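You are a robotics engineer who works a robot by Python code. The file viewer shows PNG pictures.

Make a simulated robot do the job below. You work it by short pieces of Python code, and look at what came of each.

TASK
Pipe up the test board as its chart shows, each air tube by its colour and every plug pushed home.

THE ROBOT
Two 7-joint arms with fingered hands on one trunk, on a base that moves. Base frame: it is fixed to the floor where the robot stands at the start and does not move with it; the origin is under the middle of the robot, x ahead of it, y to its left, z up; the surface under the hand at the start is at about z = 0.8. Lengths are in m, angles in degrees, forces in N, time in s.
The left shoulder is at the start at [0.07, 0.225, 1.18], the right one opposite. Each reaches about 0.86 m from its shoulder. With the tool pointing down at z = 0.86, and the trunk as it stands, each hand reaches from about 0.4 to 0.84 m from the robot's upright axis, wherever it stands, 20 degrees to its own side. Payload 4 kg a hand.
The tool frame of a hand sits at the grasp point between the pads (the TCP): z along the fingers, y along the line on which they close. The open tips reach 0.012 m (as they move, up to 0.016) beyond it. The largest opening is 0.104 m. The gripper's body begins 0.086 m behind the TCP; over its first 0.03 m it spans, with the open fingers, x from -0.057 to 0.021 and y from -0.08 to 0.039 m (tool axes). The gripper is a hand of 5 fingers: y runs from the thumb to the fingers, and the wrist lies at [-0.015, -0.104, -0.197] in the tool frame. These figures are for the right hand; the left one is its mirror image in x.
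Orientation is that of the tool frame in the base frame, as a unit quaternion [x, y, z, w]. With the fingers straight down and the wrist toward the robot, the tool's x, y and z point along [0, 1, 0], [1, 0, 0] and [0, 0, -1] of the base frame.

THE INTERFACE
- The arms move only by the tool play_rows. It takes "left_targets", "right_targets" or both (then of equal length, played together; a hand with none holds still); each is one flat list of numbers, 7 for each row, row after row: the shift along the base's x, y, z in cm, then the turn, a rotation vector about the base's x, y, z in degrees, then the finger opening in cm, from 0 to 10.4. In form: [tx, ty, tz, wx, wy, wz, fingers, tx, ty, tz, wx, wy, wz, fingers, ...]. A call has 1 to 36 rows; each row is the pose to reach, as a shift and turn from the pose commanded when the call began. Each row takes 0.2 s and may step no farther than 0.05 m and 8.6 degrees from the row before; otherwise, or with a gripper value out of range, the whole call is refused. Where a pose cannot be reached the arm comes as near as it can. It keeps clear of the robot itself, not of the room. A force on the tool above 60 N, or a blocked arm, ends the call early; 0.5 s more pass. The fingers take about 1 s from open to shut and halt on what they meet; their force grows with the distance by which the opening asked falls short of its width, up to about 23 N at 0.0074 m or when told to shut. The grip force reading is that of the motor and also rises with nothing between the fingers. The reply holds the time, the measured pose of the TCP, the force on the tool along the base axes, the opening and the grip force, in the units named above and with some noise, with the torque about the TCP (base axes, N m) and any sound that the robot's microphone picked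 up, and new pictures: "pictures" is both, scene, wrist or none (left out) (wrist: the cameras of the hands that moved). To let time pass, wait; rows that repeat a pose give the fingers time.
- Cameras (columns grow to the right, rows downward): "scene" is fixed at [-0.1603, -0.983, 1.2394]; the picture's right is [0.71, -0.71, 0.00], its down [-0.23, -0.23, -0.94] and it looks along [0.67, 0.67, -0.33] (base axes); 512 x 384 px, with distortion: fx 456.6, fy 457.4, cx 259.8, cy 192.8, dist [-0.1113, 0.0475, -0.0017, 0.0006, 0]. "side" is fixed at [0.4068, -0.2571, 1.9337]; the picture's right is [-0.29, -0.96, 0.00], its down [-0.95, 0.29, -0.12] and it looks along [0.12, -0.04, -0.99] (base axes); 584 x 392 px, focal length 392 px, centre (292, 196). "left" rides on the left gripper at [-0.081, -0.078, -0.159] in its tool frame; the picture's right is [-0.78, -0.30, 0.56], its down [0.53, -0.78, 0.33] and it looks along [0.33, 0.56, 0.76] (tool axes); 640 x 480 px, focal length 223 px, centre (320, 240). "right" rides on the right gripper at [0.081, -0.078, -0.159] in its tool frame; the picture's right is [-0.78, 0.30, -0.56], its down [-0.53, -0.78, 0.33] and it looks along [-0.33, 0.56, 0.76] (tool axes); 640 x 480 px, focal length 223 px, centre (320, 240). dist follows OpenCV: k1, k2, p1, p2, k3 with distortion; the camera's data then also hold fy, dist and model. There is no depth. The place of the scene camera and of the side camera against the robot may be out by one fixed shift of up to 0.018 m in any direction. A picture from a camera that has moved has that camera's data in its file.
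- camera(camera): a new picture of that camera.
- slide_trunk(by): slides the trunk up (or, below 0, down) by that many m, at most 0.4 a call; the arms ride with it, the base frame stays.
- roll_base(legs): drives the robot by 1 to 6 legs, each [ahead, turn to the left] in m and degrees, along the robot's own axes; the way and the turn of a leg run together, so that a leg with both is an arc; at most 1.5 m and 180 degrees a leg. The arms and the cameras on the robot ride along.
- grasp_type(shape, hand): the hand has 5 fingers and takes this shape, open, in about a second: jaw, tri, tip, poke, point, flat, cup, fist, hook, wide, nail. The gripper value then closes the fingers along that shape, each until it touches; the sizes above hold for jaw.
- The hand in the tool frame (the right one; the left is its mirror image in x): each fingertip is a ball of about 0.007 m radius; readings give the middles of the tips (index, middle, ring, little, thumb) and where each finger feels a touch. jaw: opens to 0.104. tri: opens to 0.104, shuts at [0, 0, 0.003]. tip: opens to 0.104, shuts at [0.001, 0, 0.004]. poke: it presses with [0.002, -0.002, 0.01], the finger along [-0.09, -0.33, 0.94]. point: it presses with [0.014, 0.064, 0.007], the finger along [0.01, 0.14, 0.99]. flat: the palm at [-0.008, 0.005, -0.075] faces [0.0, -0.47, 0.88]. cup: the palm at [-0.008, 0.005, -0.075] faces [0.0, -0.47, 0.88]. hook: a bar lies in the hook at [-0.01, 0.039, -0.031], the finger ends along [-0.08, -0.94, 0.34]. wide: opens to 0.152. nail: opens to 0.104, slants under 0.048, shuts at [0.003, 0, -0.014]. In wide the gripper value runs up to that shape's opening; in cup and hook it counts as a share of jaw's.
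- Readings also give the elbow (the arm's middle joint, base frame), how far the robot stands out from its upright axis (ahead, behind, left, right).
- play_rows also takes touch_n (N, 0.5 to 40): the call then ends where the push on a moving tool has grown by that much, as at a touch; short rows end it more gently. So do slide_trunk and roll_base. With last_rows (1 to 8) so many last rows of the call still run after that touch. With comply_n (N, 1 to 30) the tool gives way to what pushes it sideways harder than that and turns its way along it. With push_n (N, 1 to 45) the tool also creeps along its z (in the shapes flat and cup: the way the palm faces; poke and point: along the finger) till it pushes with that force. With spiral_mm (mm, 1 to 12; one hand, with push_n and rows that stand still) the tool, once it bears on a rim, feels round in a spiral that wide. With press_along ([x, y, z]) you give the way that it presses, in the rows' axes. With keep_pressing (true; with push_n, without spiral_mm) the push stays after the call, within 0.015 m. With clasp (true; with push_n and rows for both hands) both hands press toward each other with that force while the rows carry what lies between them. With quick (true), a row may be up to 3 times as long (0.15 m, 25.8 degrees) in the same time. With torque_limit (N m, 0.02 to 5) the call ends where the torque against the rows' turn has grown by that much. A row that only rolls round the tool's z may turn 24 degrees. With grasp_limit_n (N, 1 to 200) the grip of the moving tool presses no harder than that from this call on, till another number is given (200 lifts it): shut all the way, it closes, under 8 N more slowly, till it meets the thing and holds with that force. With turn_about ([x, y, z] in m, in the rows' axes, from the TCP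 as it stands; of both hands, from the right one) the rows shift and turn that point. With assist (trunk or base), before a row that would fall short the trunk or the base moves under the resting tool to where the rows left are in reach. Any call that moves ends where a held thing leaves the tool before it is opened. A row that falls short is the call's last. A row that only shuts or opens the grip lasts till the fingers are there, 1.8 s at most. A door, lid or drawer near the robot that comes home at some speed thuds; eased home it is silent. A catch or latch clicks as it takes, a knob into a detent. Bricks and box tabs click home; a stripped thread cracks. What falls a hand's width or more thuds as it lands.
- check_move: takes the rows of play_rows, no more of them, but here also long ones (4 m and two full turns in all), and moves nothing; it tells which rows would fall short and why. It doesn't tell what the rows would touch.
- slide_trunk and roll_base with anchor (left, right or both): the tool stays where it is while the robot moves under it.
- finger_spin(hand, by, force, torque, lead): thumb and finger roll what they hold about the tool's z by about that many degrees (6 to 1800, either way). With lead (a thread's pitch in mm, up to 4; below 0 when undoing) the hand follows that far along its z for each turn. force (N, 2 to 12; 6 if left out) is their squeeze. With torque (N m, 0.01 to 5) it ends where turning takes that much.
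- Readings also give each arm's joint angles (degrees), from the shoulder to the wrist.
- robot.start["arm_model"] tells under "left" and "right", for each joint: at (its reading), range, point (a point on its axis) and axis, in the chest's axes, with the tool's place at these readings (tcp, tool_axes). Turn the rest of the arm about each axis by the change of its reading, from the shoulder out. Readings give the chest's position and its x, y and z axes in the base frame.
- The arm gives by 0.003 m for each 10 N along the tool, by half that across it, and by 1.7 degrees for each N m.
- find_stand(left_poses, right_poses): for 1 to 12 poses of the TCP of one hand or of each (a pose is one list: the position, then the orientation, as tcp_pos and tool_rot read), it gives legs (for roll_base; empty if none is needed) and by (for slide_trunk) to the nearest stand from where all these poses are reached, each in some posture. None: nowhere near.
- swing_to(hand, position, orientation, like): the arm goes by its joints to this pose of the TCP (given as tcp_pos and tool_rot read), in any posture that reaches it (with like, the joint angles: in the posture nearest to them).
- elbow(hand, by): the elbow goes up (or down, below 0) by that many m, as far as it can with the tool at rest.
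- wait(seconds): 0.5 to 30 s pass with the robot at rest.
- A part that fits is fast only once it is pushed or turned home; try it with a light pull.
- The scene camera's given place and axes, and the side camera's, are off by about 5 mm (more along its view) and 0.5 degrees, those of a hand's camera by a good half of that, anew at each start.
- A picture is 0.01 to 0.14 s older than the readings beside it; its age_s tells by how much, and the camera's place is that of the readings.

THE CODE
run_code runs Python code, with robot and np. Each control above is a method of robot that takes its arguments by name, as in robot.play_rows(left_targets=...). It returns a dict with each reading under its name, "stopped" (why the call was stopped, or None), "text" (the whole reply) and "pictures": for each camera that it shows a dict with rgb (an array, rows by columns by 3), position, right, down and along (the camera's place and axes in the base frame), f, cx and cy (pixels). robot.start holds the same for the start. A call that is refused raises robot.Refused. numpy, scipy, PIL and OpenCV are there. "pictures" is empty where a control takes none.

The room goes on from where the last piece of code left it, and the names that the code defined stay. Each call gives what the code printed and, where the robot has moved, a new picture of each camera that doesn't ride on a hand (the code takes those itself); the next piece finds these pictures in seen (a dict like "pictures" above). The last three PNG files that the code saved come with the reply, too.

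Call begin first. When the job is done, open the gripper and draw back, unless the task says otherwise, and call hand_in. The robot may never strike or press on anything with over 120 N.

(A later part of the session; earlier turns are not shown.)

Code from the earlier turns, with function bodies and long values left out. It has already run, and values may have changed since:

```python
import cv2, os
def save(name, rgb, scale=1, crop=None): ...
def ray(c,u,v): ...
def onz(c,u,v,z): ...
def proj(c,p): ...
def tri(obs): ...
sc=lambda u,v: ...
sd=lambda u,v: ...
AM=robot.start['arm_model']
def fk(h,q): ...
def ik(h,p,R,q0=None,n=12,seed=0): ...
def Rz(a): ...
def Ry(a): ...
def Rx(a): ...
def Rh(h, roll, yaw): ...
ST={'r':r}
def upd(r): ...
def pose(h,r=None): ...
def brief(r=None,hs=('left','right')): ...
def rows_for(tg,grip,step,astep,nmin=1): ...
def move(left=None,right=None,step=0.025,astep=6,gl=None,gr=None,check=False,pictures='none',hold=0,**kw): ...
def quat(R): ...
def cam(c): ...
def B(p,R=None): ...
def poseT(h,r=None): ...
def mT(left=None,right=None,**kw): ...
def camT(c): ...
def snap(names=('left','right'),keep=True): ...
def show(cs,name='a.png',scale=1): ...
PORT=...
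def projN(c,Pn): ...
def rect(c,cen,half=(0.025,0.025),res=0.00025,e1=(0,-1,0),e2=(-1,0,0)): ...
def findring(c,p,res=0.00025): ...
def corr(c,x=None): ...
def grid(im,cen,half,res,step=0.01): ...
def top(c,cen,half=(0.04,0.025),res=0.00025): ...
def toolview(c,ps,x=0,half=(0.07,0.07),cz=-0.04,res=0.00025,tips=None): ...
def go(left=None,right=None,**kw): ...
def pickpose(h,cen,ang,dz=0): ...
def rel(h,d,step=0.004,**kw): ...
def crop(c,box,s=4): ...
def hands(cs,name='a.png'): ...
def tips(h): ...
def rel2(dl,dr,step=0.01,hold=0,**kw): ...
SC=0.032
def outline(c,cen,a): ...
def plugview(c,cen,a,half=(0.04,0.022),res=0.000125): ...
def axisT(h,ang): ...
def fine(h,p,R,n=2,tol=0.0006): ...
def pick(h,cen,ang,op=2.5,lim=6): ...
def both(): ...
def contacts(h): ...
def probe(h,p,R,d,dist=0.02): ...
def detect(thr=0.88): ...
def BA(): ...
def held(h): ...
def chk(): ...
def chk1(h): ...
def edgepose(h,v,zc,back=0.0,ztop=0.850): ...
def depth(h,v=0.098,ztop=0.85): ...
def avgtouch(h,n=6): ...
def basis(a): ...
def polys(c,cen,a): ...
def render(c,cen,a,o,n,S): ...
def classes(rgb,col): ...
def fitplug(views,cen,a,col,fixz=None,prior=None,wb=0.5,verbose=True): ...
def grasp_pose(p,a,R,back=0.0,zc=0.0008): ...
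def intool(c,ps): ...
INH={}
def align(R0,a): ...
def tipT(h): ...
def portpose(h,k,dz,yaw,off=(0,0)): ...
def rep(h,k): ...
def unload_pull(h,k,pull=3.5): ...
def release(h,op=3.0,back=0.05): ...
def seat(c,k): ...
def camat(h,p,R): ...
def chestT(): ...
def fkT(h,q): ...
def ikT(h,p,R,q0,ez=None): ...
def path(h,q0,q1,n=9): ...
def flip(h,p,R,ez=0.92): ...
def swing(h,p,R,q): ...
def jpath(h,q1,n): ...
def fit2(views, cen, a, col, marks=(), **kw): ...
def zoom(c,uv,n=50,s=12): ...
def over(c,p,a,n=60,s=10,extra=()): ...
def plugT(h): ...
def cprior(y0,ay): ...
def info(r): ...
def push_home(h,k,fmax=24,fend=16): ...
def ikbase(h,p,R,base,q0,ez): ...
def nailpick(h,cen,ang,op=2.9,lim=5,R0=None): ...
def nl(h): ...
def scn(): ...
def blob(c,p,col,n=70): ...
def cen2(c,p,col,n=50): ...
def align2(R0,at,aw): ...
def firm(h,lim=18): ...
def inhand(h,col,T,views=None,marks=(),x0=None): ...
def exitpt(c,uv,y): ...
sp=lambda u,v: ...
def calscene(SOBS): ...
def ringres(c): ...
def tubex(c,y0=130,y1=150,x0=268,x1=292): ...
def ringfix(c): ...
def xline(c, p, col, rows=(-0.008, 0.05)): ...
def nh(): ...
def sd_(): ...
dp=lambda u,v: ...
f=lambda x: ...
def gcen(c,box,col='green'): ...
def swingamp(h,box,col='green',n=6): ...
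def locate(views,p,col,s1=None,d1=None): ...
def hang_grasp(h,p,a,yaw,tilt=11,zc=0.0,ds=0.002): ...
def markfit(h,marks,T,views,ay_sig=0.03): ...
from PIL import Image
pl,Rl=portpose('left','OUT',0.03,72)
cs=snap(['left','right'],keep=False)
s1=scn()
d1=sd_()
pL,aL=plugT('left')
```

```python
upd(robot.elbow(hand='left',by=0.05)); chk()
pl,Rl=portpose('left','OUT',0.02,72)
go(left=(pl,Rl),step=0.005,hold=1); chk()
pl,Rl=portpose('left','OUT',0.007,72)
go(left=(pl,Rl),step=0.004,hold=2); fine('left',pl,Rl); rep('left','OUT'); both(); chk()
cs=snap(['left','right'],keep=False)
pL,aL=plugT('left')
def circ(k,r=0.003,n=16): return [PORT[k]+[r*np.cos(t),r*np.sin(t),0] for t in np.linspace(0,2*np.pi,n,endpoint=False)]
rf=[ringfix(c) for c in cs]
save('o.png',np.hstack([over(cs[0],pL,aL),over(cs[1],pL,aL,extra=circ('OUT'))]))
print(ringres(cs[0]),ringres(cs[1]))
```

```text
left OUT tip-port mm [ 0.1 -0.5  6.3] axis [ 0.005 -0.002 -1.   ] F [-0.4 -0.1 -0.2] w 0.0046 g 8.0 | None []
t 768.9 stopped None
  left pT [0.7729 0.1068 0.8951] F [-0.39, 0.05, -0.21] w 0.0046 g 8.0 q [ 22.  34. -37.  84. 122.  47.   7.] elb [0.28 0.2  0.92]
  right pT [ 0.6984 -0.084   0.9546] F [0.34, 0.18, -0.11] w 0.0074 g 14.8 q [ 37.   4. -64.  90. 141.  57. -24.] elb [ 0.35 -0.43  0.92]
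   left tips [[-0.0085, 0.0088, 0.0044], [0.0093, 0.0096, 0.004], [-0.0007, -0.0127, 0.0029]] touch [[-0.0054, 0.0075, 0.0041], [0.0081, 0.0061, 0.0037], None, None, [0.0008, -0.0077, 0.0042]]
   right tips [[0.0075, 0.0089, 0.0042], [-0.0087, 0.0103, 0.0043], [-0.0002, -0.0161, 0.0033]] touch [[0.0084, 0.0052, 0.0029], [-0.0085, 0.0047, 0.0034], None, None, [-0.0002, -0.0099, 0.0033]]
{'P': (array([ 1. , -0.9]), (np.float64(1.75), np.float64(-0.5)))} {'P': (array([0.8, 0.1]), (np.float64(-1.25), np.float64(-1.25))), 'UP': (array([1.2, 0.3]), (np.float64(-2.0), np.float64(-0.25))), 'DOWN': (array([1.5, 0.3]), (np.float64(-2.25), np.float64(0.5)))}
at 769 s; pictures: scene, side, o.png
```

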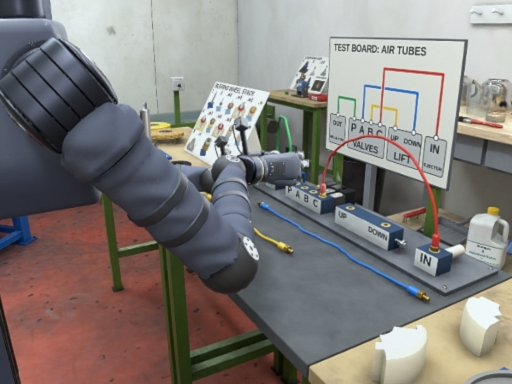

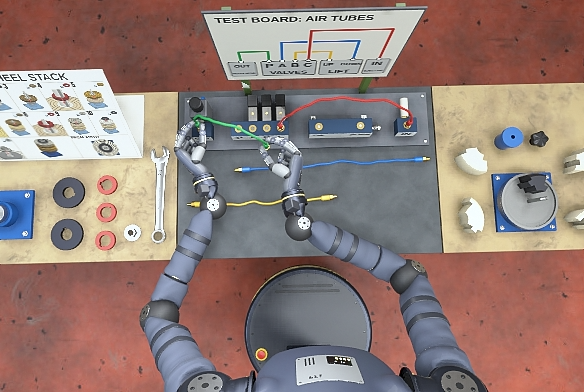

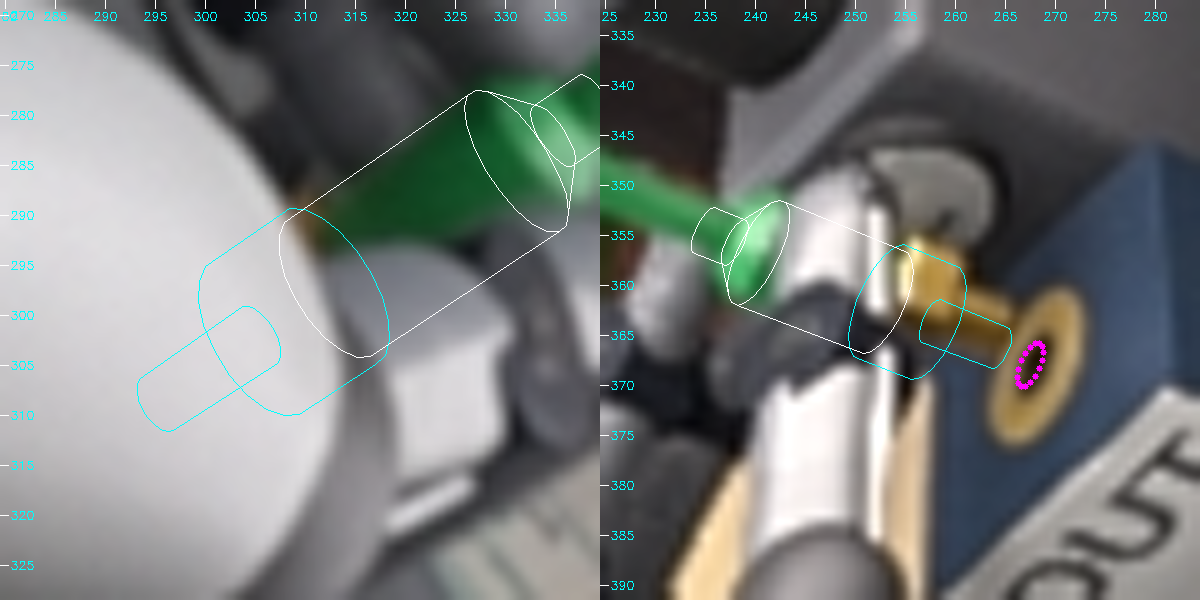

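```python
def relshow(h,k,c,n=40,s=15):
    # draws vertical line over port, and model plug
    cc=corr(c); p,a=plugT(h); im,o,s=zoom(c,proj(cc,PORT[k]+[0,0,0.012]),n,s)
    for uv,kk in polys(cc,p,a)[:5]:
        cv2.polylines(im,[cv2.convexHull(((uv-o+0.5)*s-0.5).astype(np.float32)).astype(np.int32)],True,(255,255,255) if kk==1 else (0,255,255),1)
    for e in circ(k)+circ(k,0.0095,32): cv2.circle(im,tuple(((proj(cc,e)-o+0.5)*s-0.5).astype(int)),1,(255,0,255),-1)
    return im
T=[]
for i in range(2):
    upd(robot.wait(seconds=0.5)); cs=snap(['left','right'],keep=False); pL,aL=plugT('left')
    T.append(np.hstack([over(cs[0],pL,aL,n=50,s=12),relshow('left','OUT',cs[1])])); rep('left','OUT'); print(ringres(cs[0]),ringres(cs[1]))
save('o.png',np.vstack(T)); print(cs[1]['position'],cs[0]['position'])
cc=corr(cs[1]); t0=tipT('left')
for d in np.eye(3): print(proj(cc,t0+d*0.001)-proj(cc,t0), proj(corr(cs[0]),pL+d*0.001)-proj(corr(cs[0]),pL))
```

```text
left OUT tip-port mm [ 0.1 -0.5  6.3] axis [ 0.005 -0.002 -1.   ] F [ 0.  -0.4 -0.4] w 0.0046 g 8.3 | None []
{'P': (array([ 1. , -0.9]), (np.float64(1.75), np.float64(-0.5)))} {'P': (array([0.8, 0.2]), (np.float64(-1.5), np.float64(-1.25))), 'UP': (array([1.2, 0.3]), (np.float64(-2.0), np.float64(-0.25))), 'DOWN': (array([1.5, 0.3]), (np.float64(-2.25), np.float64(0.5)))}
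left OUT tip-port mm [ 0.1 -0.4  6.3] axis [ 0.005 -0.002 -1.   ] F [ 0.2 -0.2 -0.2] w 0.0046 g 8.8 | None []
{'P': (array([ 1. , -0.9]), (np.float64(1.75), np.float64(-0.5)))} {'P': (array([0.8, 0.2]), (np.float64(-1.5), np.float64(-1.25))), 'UP': (array([1.1, 0.4]), (np.float64(-2.0), np.float64(0.0))), 'DOWN': (array([1.5, 0.3]), (np.float64(-2.25), np.float64(0.5)))}
[ 0.5428 -0.1401  1.0553] [0.5981 0.0771 0.9729]
[-0.0052 -0.5951] [ 0.4798 -0.1391]
[-0.4276  0.4149] [-0.568  -1.0041]
[-0.5285 -0.2146] [ 0.8647 -0.583 ]
at 770 s; pictures: scene, side, o.png
```

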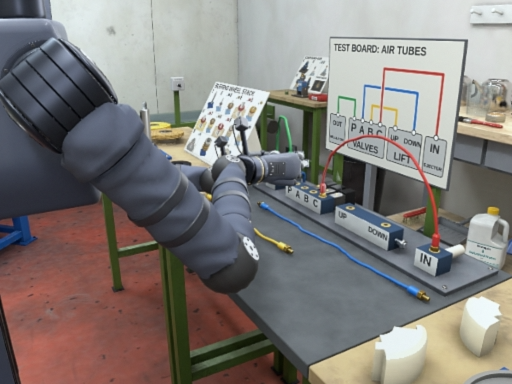

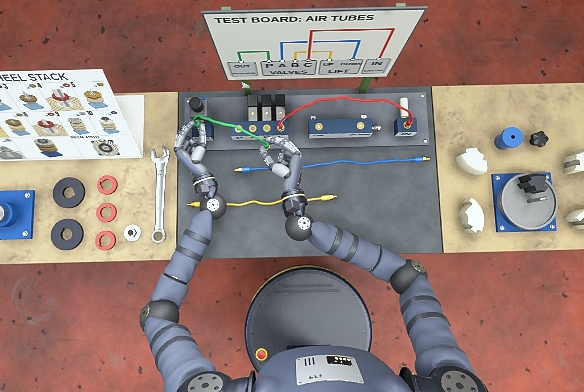

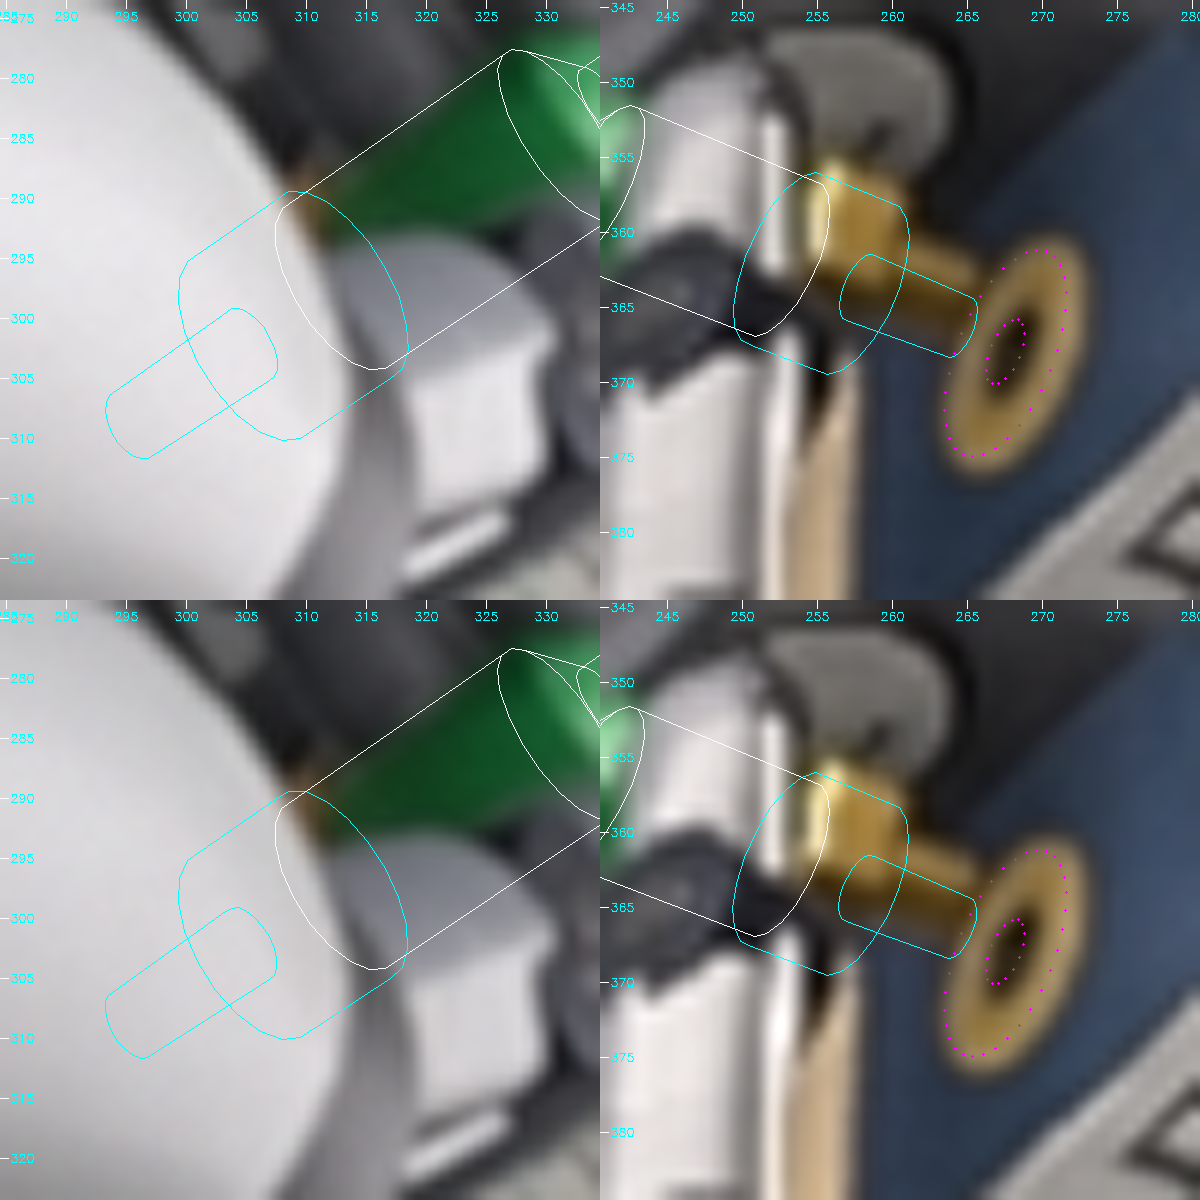

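```python
p,R=poseT('left'); c,a=INH['left']; INH['left']=(c+R.T@np.array([0.0025,0.0002,0]),a); print(INH['left'])
pl,Rl=portpose('left','OUT',0.004,72)
go(left=(pl,Rl),step=0.002,hold=2); fine('left',pl,Rl); rep('left','OUT'); chk()
cs=snap(['left','right'],keep=False); pL,aL=plugT('left')
save('o.png',np.hstack([over(cs[0],pL,aL,n=60,s=10),relshow('left','OUT',cs[1])])); print(ringres(cs[0]),ringres(cs[1])); tips('left')
```

```text
(array([ 0.0062, -0.0006,  0.006 ]), array([ 0.9982, -0.0596,  0.0079]))
left OUT tip-port mm [0.5 0.  4.4] axis [ 0.003 -0.002 -1.   ] F [ 0.3 -0.2 -0.3] w 0.0046 g 8.9 | None []
{'P': (array([-0.3,  0.6]), (np.float64(-0.75), np.float64(0.0)))} {'P': (array([0.8, 0.1]), (np.float64(-1.25), np.float64(-1.25))), 'UP': (array([1.1, 0.2]), (np.float64(-1.75), np.float64(-0.25))), 'DOWN': (array([1.3, 0.3]), (np.float64(-2.0), np.float64(0.5)))}
   left tips [[-0.0085, 0.0088, 0.0044], [0.0093, 0.0096, 0.004], [-0.0007, -0.0127, 0.0029]] touch [[-0.0052, 0.0085, 0.0036], [0.0082, 0.0054, 0.004], None, None, [-0.0006, -0.0085, 0.0039]]
at 772 s; pictures: scene, side, o.png
```

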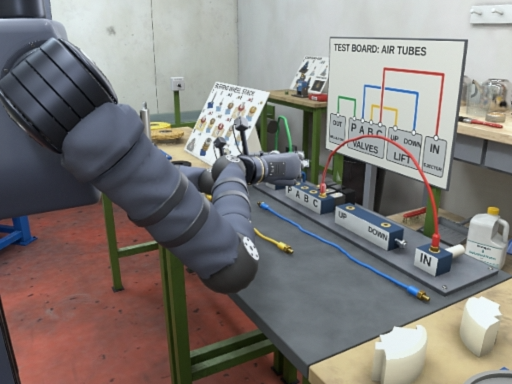

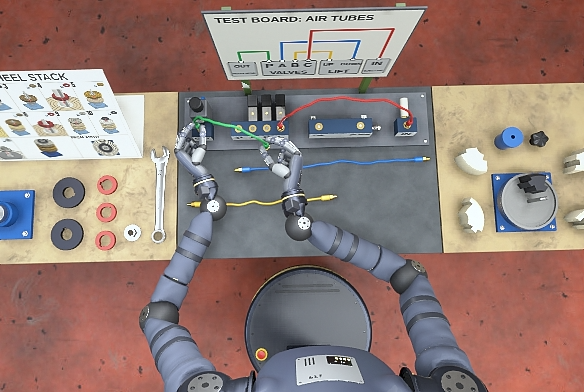

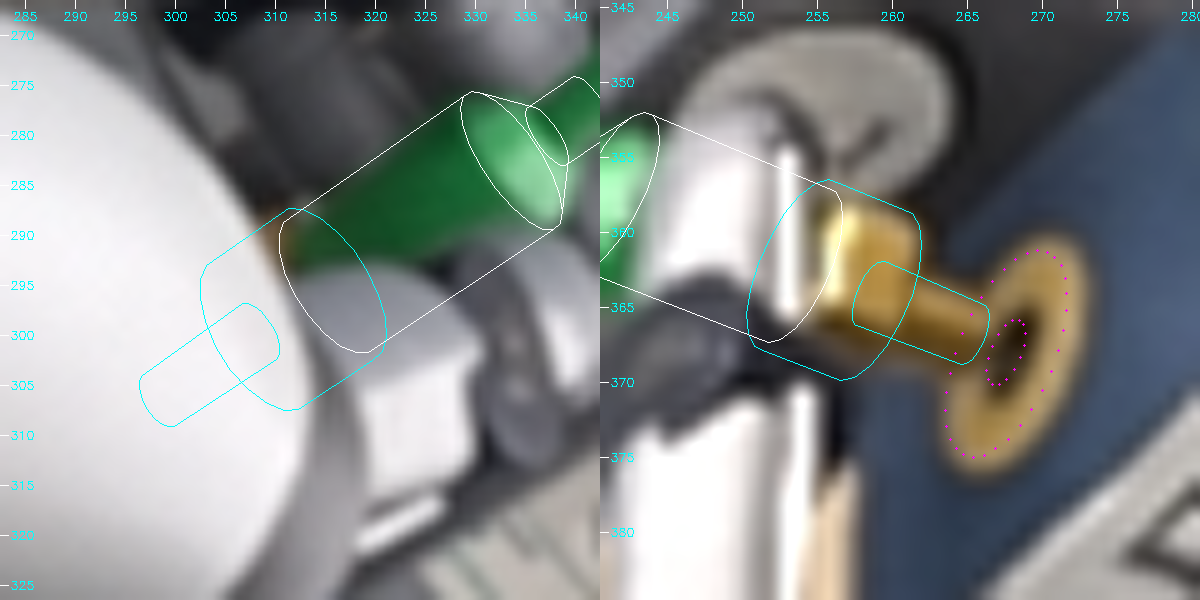

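```python
r=rel('left',[0,0,-0.011],step=0.0012,touch_n=2.5); rep('left','OUT'); tips('left')
r=upd(robot.wait(seconds=0.5)); rep('left','OUT')
cs=snap(['left','right'],keep=False); pL,aL=plugT('left')
save('o.png',np.hstack([over(cs[0],pL,aL,n=60,s=10),relshow('left','OUT',cs[1])])); tips('left')
```

```text
left OUT tip-port mm [-0.5 -0.6 -2.2] axis [ 0.003 -0.002 -1.   ] F [ 0.5 -0.4  1. ] w 0.0052 g 10.4 | stopped in row 9 (left hand): the force on the tool changed by as much as was asked; the commanded pose now lies on the row's line, as far along as the tool got []
   left tips [[-0.0085, 0.0088, 0.0044], [0.0089, 0.0099, 0.0038], [-0.0007, -0.0127, 0.0029]] touch [[-0.0043, 0.0082, 0.0045], [0.0074, 0.0051, 0.0041], None, None, [0.0004, -0.0076, 0.0027]]
left OUT tip-port mm [-0.4 -0.5 -2.1] axis [ 0.003 -0.002 -1.   ] F [0.2 0.2 1.6] w 0.0036 g 8.2 | None []
   left tips [[-0.0087, 0.0093, 0.0045], [0.0089, 0.0099, 0.0038], [-0.0007, -0.0127, 0.0029]] touch [[-0.0046, 0.008, 0.0057], [0.0079, 0.0055, 0.0044], None, None, [-0.0004, -0.0088, 0.0036]]
at 775 s; pictures: scene, side, o.png
```

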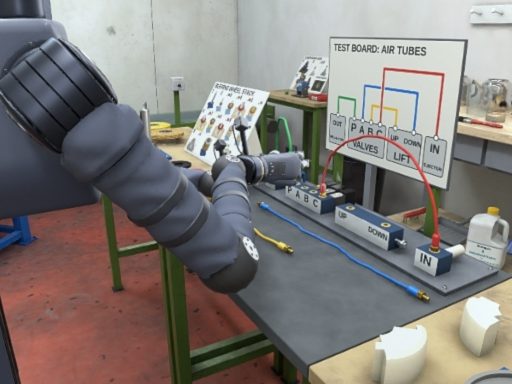

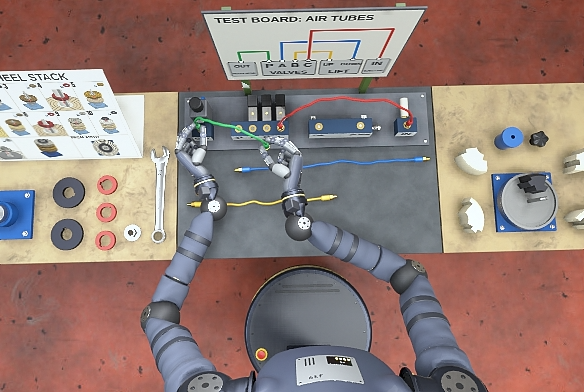

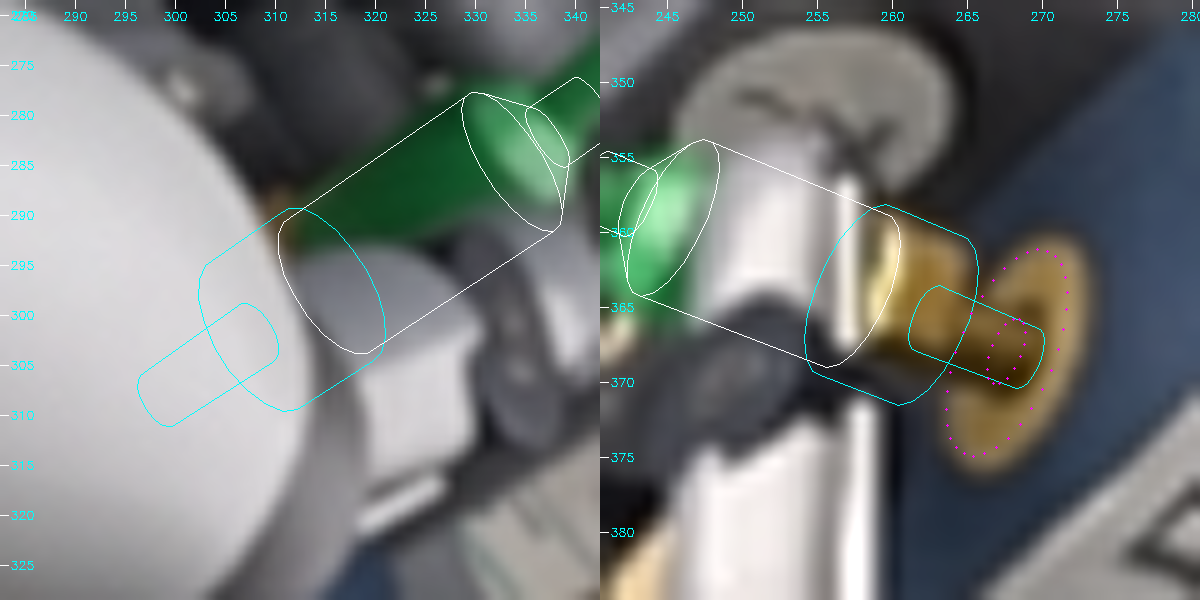

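```python
r=rel('left',[0,0,0],hold=6,push_n=3,press_along=[0,0,-1]); rep('left','OUT'); tips('left')
cs=snap(['left','right'],keep=False); pL,aL=plugT('left')
save('o.png',np.hstack([over(cs[0],pL,aL,n=60,s=10),relshow('left','OUT',cs[1])]))
```

```text
left OUT tip-port mm [-0.4 -0.4 -2.4] axis [ 0.003 -0.002 -1.   ] F [0.  0.4 2.3] w 0.0041 g 12.2 | None []
   left tips [[-0.0107, 0.0077, 0.0041], [0.0092, 0.0104, 0.0045], [-0.0007, -0.0127, 0.0029]] touch [[-0.0047, 0.0079, 0.0038], [0.0083, 0.0054, 0.0044], None, None, [-0.0011, -0.0084, 0.0046]]
at 777 s; pictures: scene, side, o.png
```

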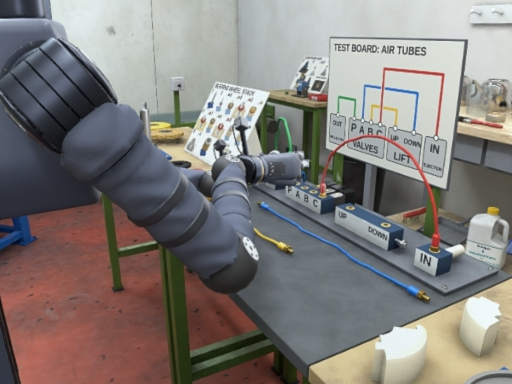

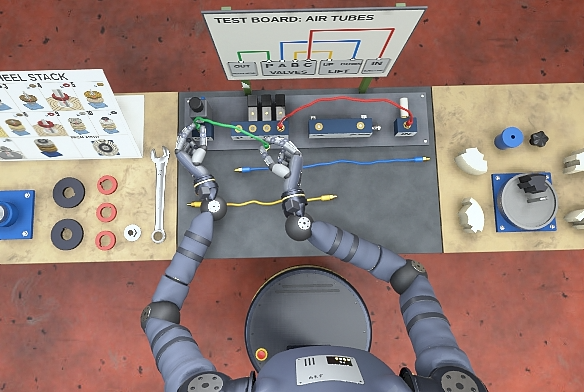

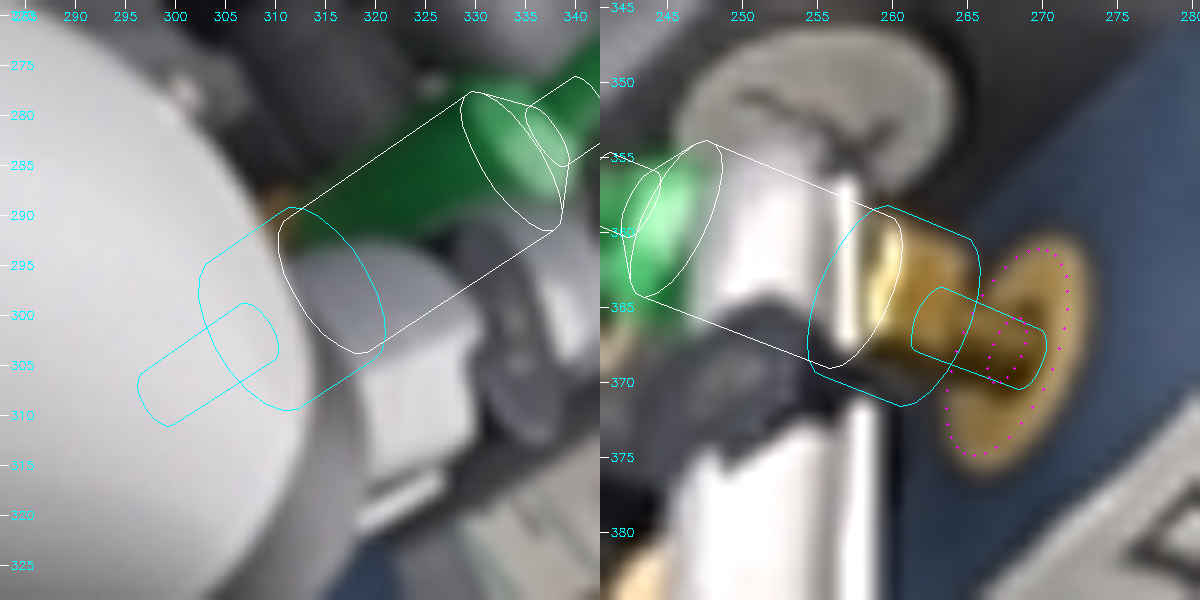

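```python
r=rel('left',[0.0012,0.0015,0],step=0.0005,hold=5,push_n=3.5,press_along=[0,0,-1]); rep('left','OUT'); tips('left')
cs=snap(['left','right'],keep=False); pL,aL=plugT('left')
save('o.png',np.hstack([over(cs[0],pL,aL,n=60,s=10),relshow('left','OUT',cs[1])])); print(ringres(cs[0]))
```

```text
left OUT tip-port mm [ 0.7  0.2 -2.2] axis [ 0.005 -0.002 -1.   ] F [-0.2 -0.4  2.8] w 0.0041 g 11.9 | None []
   left tips [[-0.0107, 0.0077, 0.0041], [0.0092, 0.0104, 0.0045], [-0.002, -0.014, 0.0032]] touch [[-0.0055, 0.0082, 0.0043], [0.0077, 0.0068, 0.0045], None, None, [-0.0009, -0.0082, 0.0043]]
{'P': (array([-0.7,  0.2]), (np.float64(-1.0), np.float64(0.5)))}
at 779 s; pictures: scene, side, o.png
```

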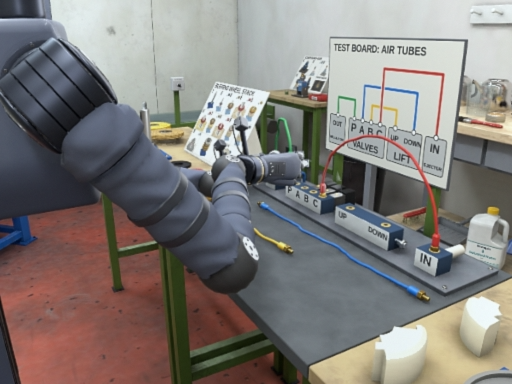

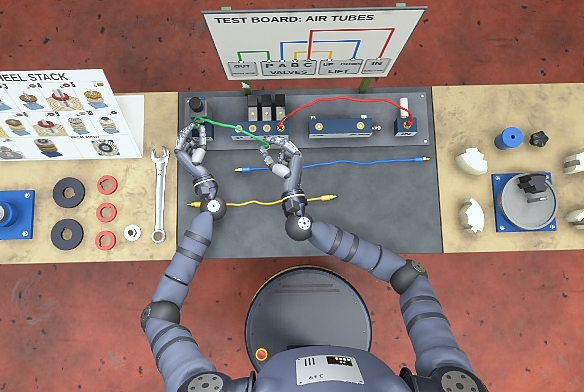

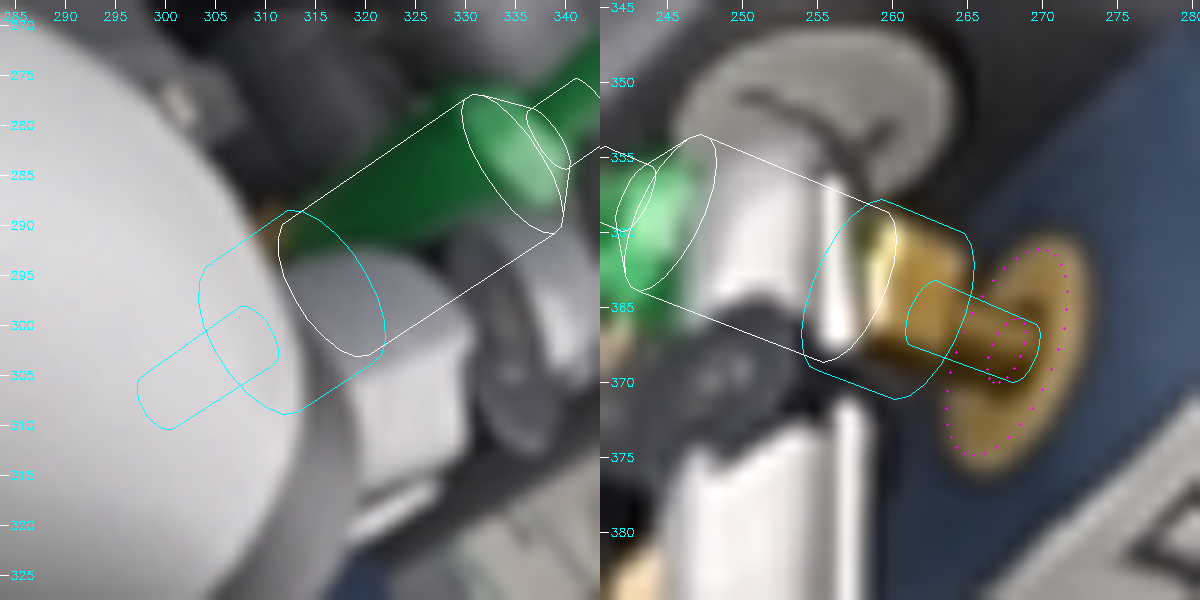

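```python
r=rel('left',[0.0018,-0.0006,0],step=0.0004,hold=5,push_n=2.5,press_along=[0,0,-1]); rep('left','OUT'); tips('left')
cs=snap(['left','right'],keep=False); pL,aL=plugT('left')
save('o.png',np.hstack([over(cs[0],pL,aL,n=60,s=10),relshow('left','OUT',cs[1])])); print(ringres(cs[0]))
```

```text
left OUT tip-port mm [ 3.4  0.3 -1.9] axis [ 0.005 -0.003 -1.   ] F [-0.1 -0.   2.2] w 0.0037 g 7.9 | None []
   left tips [[-0.009, 0.0089, 0.0044], [0.0099, 0.0104, 0.005], [-0.002, -0.014, 0.0032]] touch [[-0.0048, 0.0075, 0.0044], [0.0072, 0.0056, 0.0038], None, None, [-0.001, -0.0078, 0.0044]]
{'P': (array([ 0.5, -0.5]), (np.float64(1.0), np.float64(-0.25)))}
at 781 s; pictures: scene, side, o.png
```

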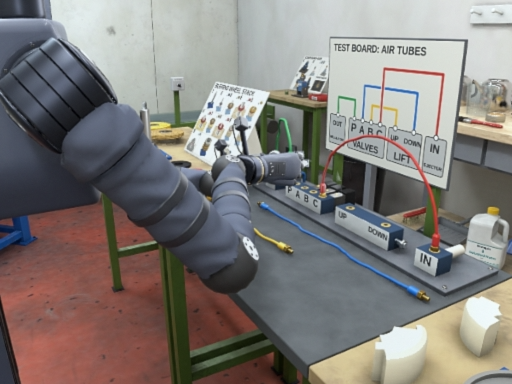

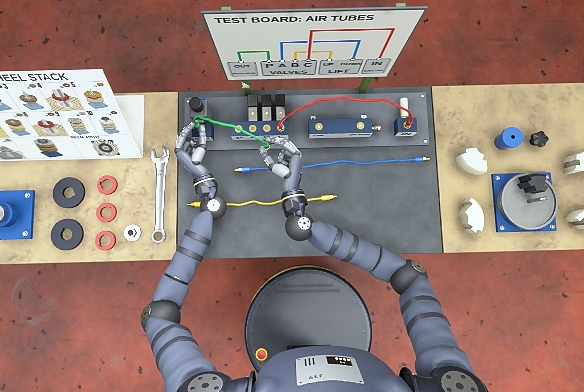

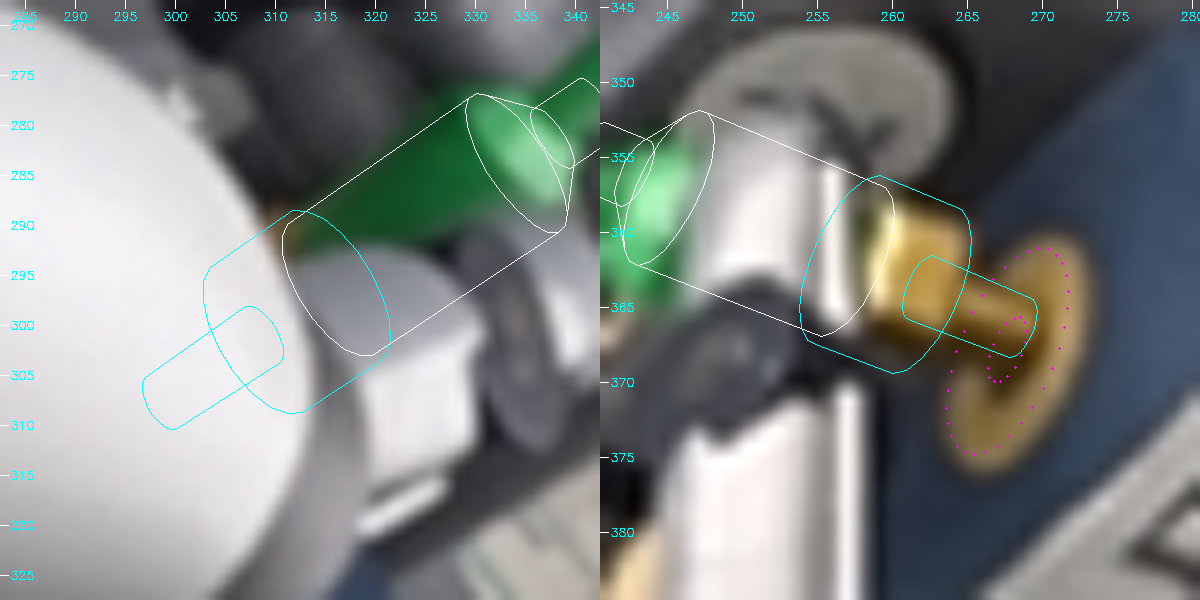

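```python
r=rel('left',[-0.0010,0.0008,0],step=0.0004,hold=3,push_n=2.5,press_along=[0,0,-1]); rep('left','OUT')
if tipT('left')[2]-PORT['OUT'][2]>-0.0035:
    r=rel('left',[0,0,0],hold=3,push_n=6,spiral_mm=3,press_along=[0,0,-1]); rep('left','OUT'); print([l for l in r['text'].split('\n') if 'spiral' in l or 'felt' in l or 'sank' in l])
tips('left')
cs=snap(['left','right'],keep=False); pL,aL=plugT('left')
save('o.png',np.hstack([over(cs[0],pL,aL,n=60,s=10),relshow('left','OUT',cs[1])])); print(ringres(cs[0]))
```

```text
left OUT tip-port mm [ 0.4  0.8 -2.5] axis [ 0.005 -0.003 -1.   ] F [ 0.  -0.   1.8] w 0.0033 g 8.2 | None []
left OUT tip-port mm [ 5.4  3.8 -6. ] axis [ 0.019  0.008 -1.   ] F [-0.3 -0.4  3.4] w 0.0008 g 12.1 | None []
[]
   left tips [[-0.0104, 0.0068, 0.0055], [0.0097, 0.009, 0.0059], [-0.0014, -0.013, 0.0046]] touch [[-0.0055, 0.006, 0.0044], [0.0081, 0.0046, 0.0044], None, None, [-0.0012, -0.0092, 0.0041]]
{'P': (array([2. , 1.3]), (np.float64(1.75), np.float64(-2.0)))}
at 800 s; pictures: scene, side, o.png
```

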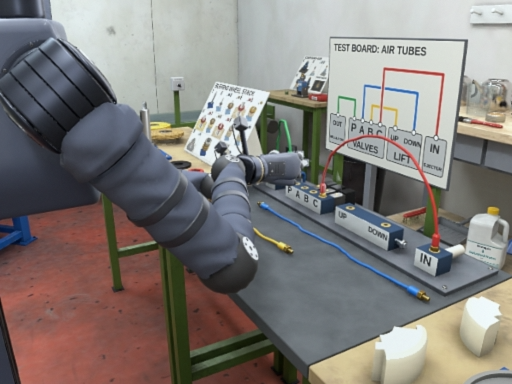

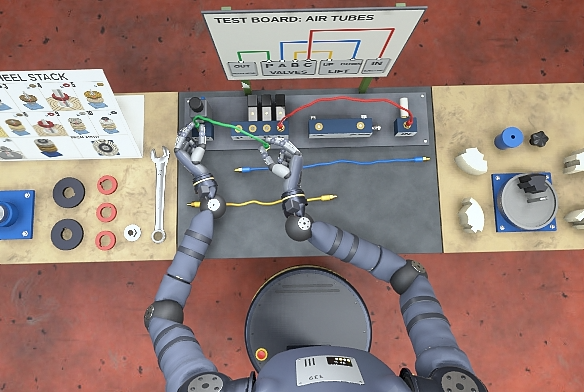

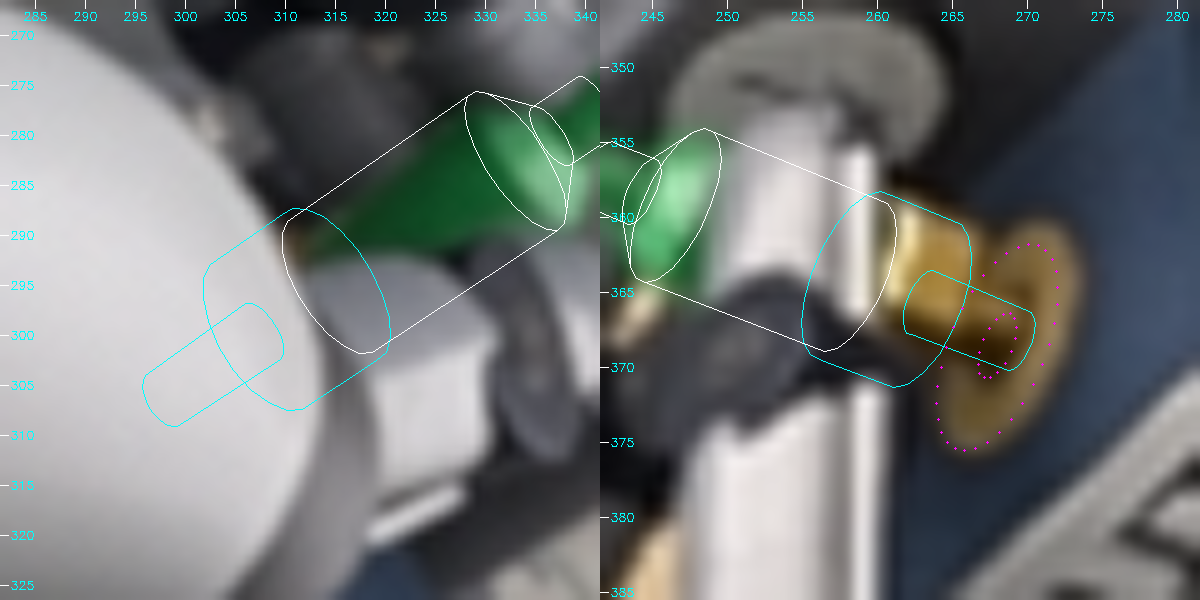

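```python
print(r['text'][:1800])
ims=[]
for i in range(4):
    c=snap(['right'],keep=False)[0]; ims.append(np.array(c['rgb']).astype(float))
c['rgb']=np.clip((np.mean(ims,0)/255)**0.7*255,0,255).astype(np.uint8)
save('o.png',np.hstack([zoom(c,(262,364),40,15)[0],zoom(c,(255,364),100,6)[0]])); print(ringres(c))
```

```text
t: 799.6
left_tcp_pos: [0.7773, -0.0938, 0.8828]
left_tool_rot: [0.223, 0.668, -0.175, 0.688]
left_wrist_force: [-1.1, 0.1, 5.6]
left_mean force: [-0.43, -0.26, 3.4]
left_ft_torque: [0.0, 0.01, -0.01]
left_width: 0.0008
left_gripper_force: 12.1
left_shape: tri
left_fingertips: [[-0.0104, 0.0068, 0.0055], [0.0097, 0.009, 0.0059], [0.0253, -0.0045, -0.0667], [0.0373, -0.0055, -0.0708], [-0.0014, -0.013, 0.0046]]
left_touch: [[-0.0055, 0.006, 0.0044], [0.0081, 0.0046, 0.0044], -, -, [-0.0012, -0.0092, 0.0041]]
left_joint angles: [21.2, 31.8, -35.7, 79.8, 116.3, 44.7, 10.6]
left_elbow: [0.3157, 0.1081, 0.9141]
right_tcp_pos: [0.6515, -0.2613, 0.9553]
right_tool_rot: [0.723, 0.215, 0.63, -0.186]
right_wrist_force: [-0.9, -1.5, -0.6]
right_mean force: [0.02, 0.04, -0.26]
right_ft_torque: [-0.02, -0.03, -0.01]
right_width: 0.0074
right_gripper_force: 15.0
right_shape: tri
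right_fingertips: [[0.0089, 0.0091, 0.0036], [-0.0088, 0.0101, 0.0044], [-0.0256, -0.004, -0.0649], [-0.0371, -0.0052, -0.0716], [-0.0002, -0.0161, 0.0033]]
right_touch: [[0.0086, 0.0047, 0.0033], [-0.0089, 0.0055, 0.0029], -, -, [0.0002, -0.01, 0.0014]]
right_joint angles: [36.6, 4.2, -63.5, 90.1, 140.9, 57.4, -24.0]
right_elbow: [0.2281, -0.5098, 0.9189]
left joints allow a turn about the tool's z of: [260.0, -40.0]
the left tool went since the first touch: [0.0035, 0.001, -0.0044]
trunk travel left (down, up): [-0.672, 0.268]
robot x, y, heading: [0.0281, -0.2104, -15.8]
stands out: [0.708, 0.27, 0.468, 0.308]
chest position: [0.0239, -0.2128, 1.1771]
chest axes: [[0.9622, -0.2722, 0.0008], [0.2722, 0.9622, 0.0001], [-0.0008, 0.0001, 1.0]]
{'P': (array([ 0.6, -0.6]), (np.float64(0.0), np.float64(-1.25))), 'UP': (array([ 1. , -0.4]), (np.float64(-0.75), np.float64(-1.0))), 'DOWN': (array([ 1.3, -0.5]), (np.float64(-1.0), np.float64(-0.75)))}
at 800 s; pictures: o.png
```

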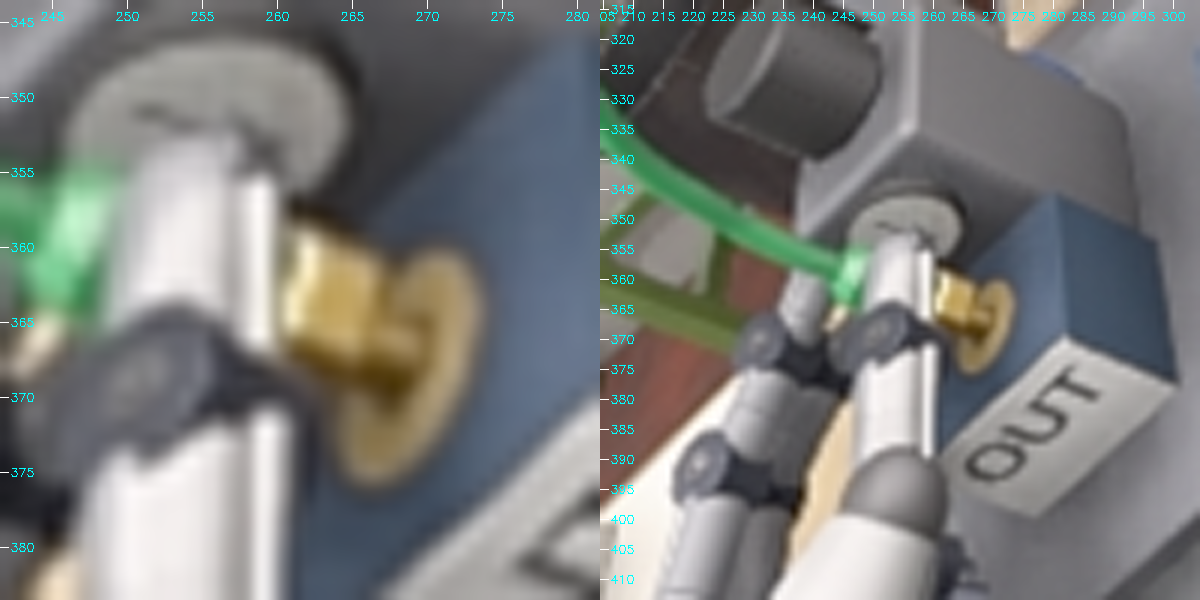

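```python
r=rel('left',[-0.001,-0.0008,-0.001],hold=2); rep('left','OUT')
for i in range(6):
    r=rel('left',[0,0,-0.0013],hold=2); rep('left','OUT'); tips('left')
    if r['left_mean force'][2]>7 or not held('left'): break
cs=snap(['left','right'],keep=False); pL,aL=PORT['OUT']+[0,0,SC-0.007],np.array([0,0,-1.])
save('o.png',np.hstack([over(ringfix(cs[0]) | {'name':'none'},pL,aL,n=60,s=10),over(cs[1],pL,aL,n=50,s=12)])); print(ringres(cs[0]))
```

```text
left OUT tip-port mm [ 3.8  4.8 -7.2] axis [ 0.016  0.007 -1.   ] F [-0.7  0.9  6. ] w 0.0008 g 12.1 | None []
left OUT tip-port mm [ 3.7  4.5 -7.5] axis [ 0.016  0.007 -1.   ] F [-1.2  1.4  7.2] w 0.0008 g 11.9 | None []
   left tips [[-0.0104, 0.0082, 0.0048], [0.0097, 0.009, 0.0059], [-0.0025, -0.0125, 0.0041]] touch [[-0.0048, 0.0068, 0.0034], [0.0074, 0.0046, 0.0052], None, None, [-0.0008, -0.0077, 0.0035]]
{'P': (array([0. , 0.8]), (np.float64(-0.5), np.float64(-0.25)))}
at 801 s; pictures: scene, side, o.png
```

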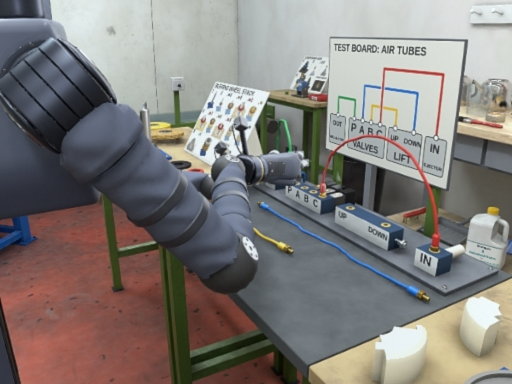

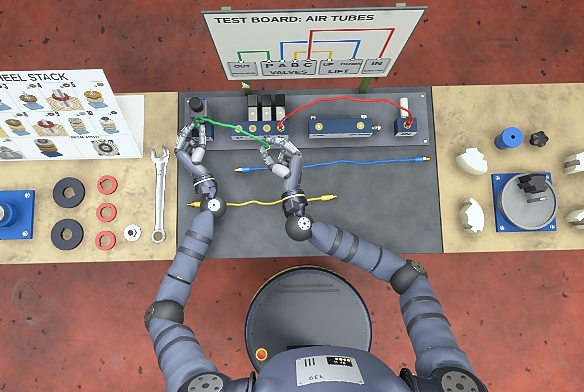

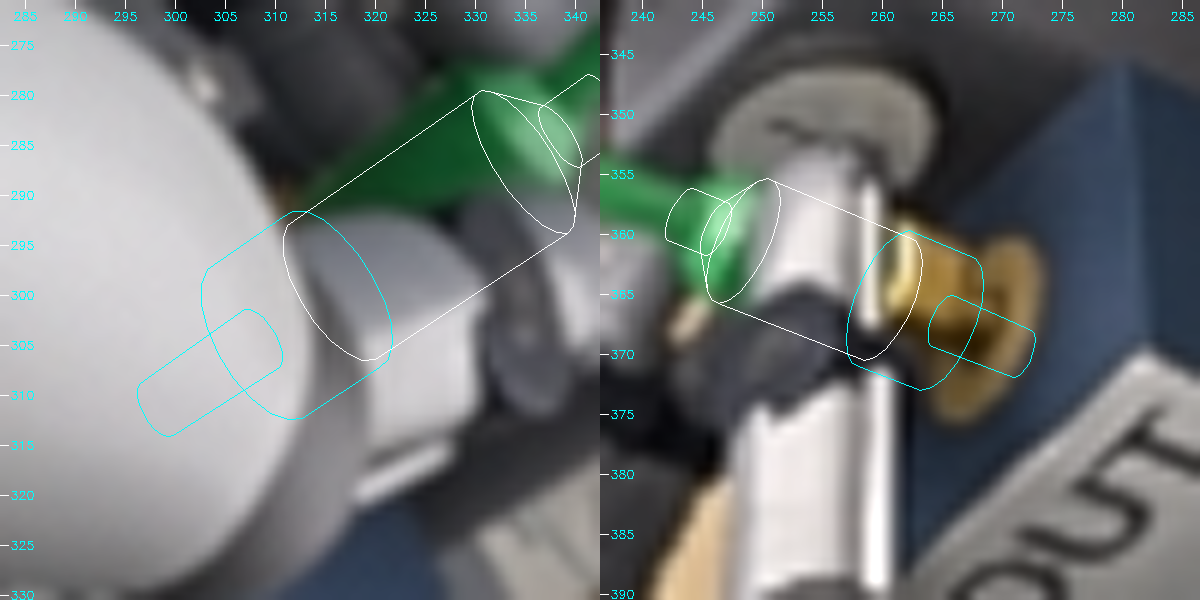

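```python
r=rel('left',[-0.0005,-0.002,0],step=0.001,hold=2); rep('left','OUT')
for i in range(4):
    if r['left_mean force'][2]>8.5 or not held('left'): break
    r=rel('left',[0,0,-0.0012],hold=2); rep('left','OUT'); tips('left')
cs=snap(['left','right'],keep=False); pL,aL=PORT['OUT']+[0,0,SC-0.007],np.array([0,0,-1.])
save('o.png',np.hstack([over(ringfix(cs[0]) | {'name':'none'},pL,aL,n=60,s=10),over(ringfix(cs[1]) | {'name':'none'},pL,aL,n=50,s=12)])); print(ringres(cs[0]))
```

```text
left OUT tip-port mm [ 4.3  2.6 -7.7] axis [ 0.018  0.008 -1.   ] F [-1.5  2.   7.1] w 0.0008 g 11.7 | None []
left OUT tip-port mm [ 3.4  2.1 -7.9] axis [ 0.025  0.002 -1.   ] F [-1.2  1.6  8.1] w 0.0007 g 12.2 | None []
   left tips [[-0.0104, 0.0082, 0.0048], [0.0087, 0.0096, 0.0055], [-0.0025, -0.0125, 0.0041]] touch [[-0.0048, 0.007, 0.0036], [0.0067, 0.0058, 0.0044], None, None, [-0.0011, -0.0081, 0.0041]]
left OUT tip-port mm [ 3.3  2.3 -8.1] axis [ 0.025  0.002 -1.   ] F [-0.8  2.1 10.1] w 0.0007 g 11.9 | None []
   left tips [[-0.0104, 0.0082, 0.0048], [0.0087, 0.0096, 0.0055], [-0.0025, -0.0125, 0.0041]] touch [[-0.0042, 0.0069, 0.0049], [0.0076, 0.0049, 0.0052], None, None, [-0.0013, -0.008, 0.0047]]
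{'P': (array([ 0.3, -0.9]), (np.float64(1.0), np.float64(0.0)))}
at 804 s; pictures: scene, side, o.png
```

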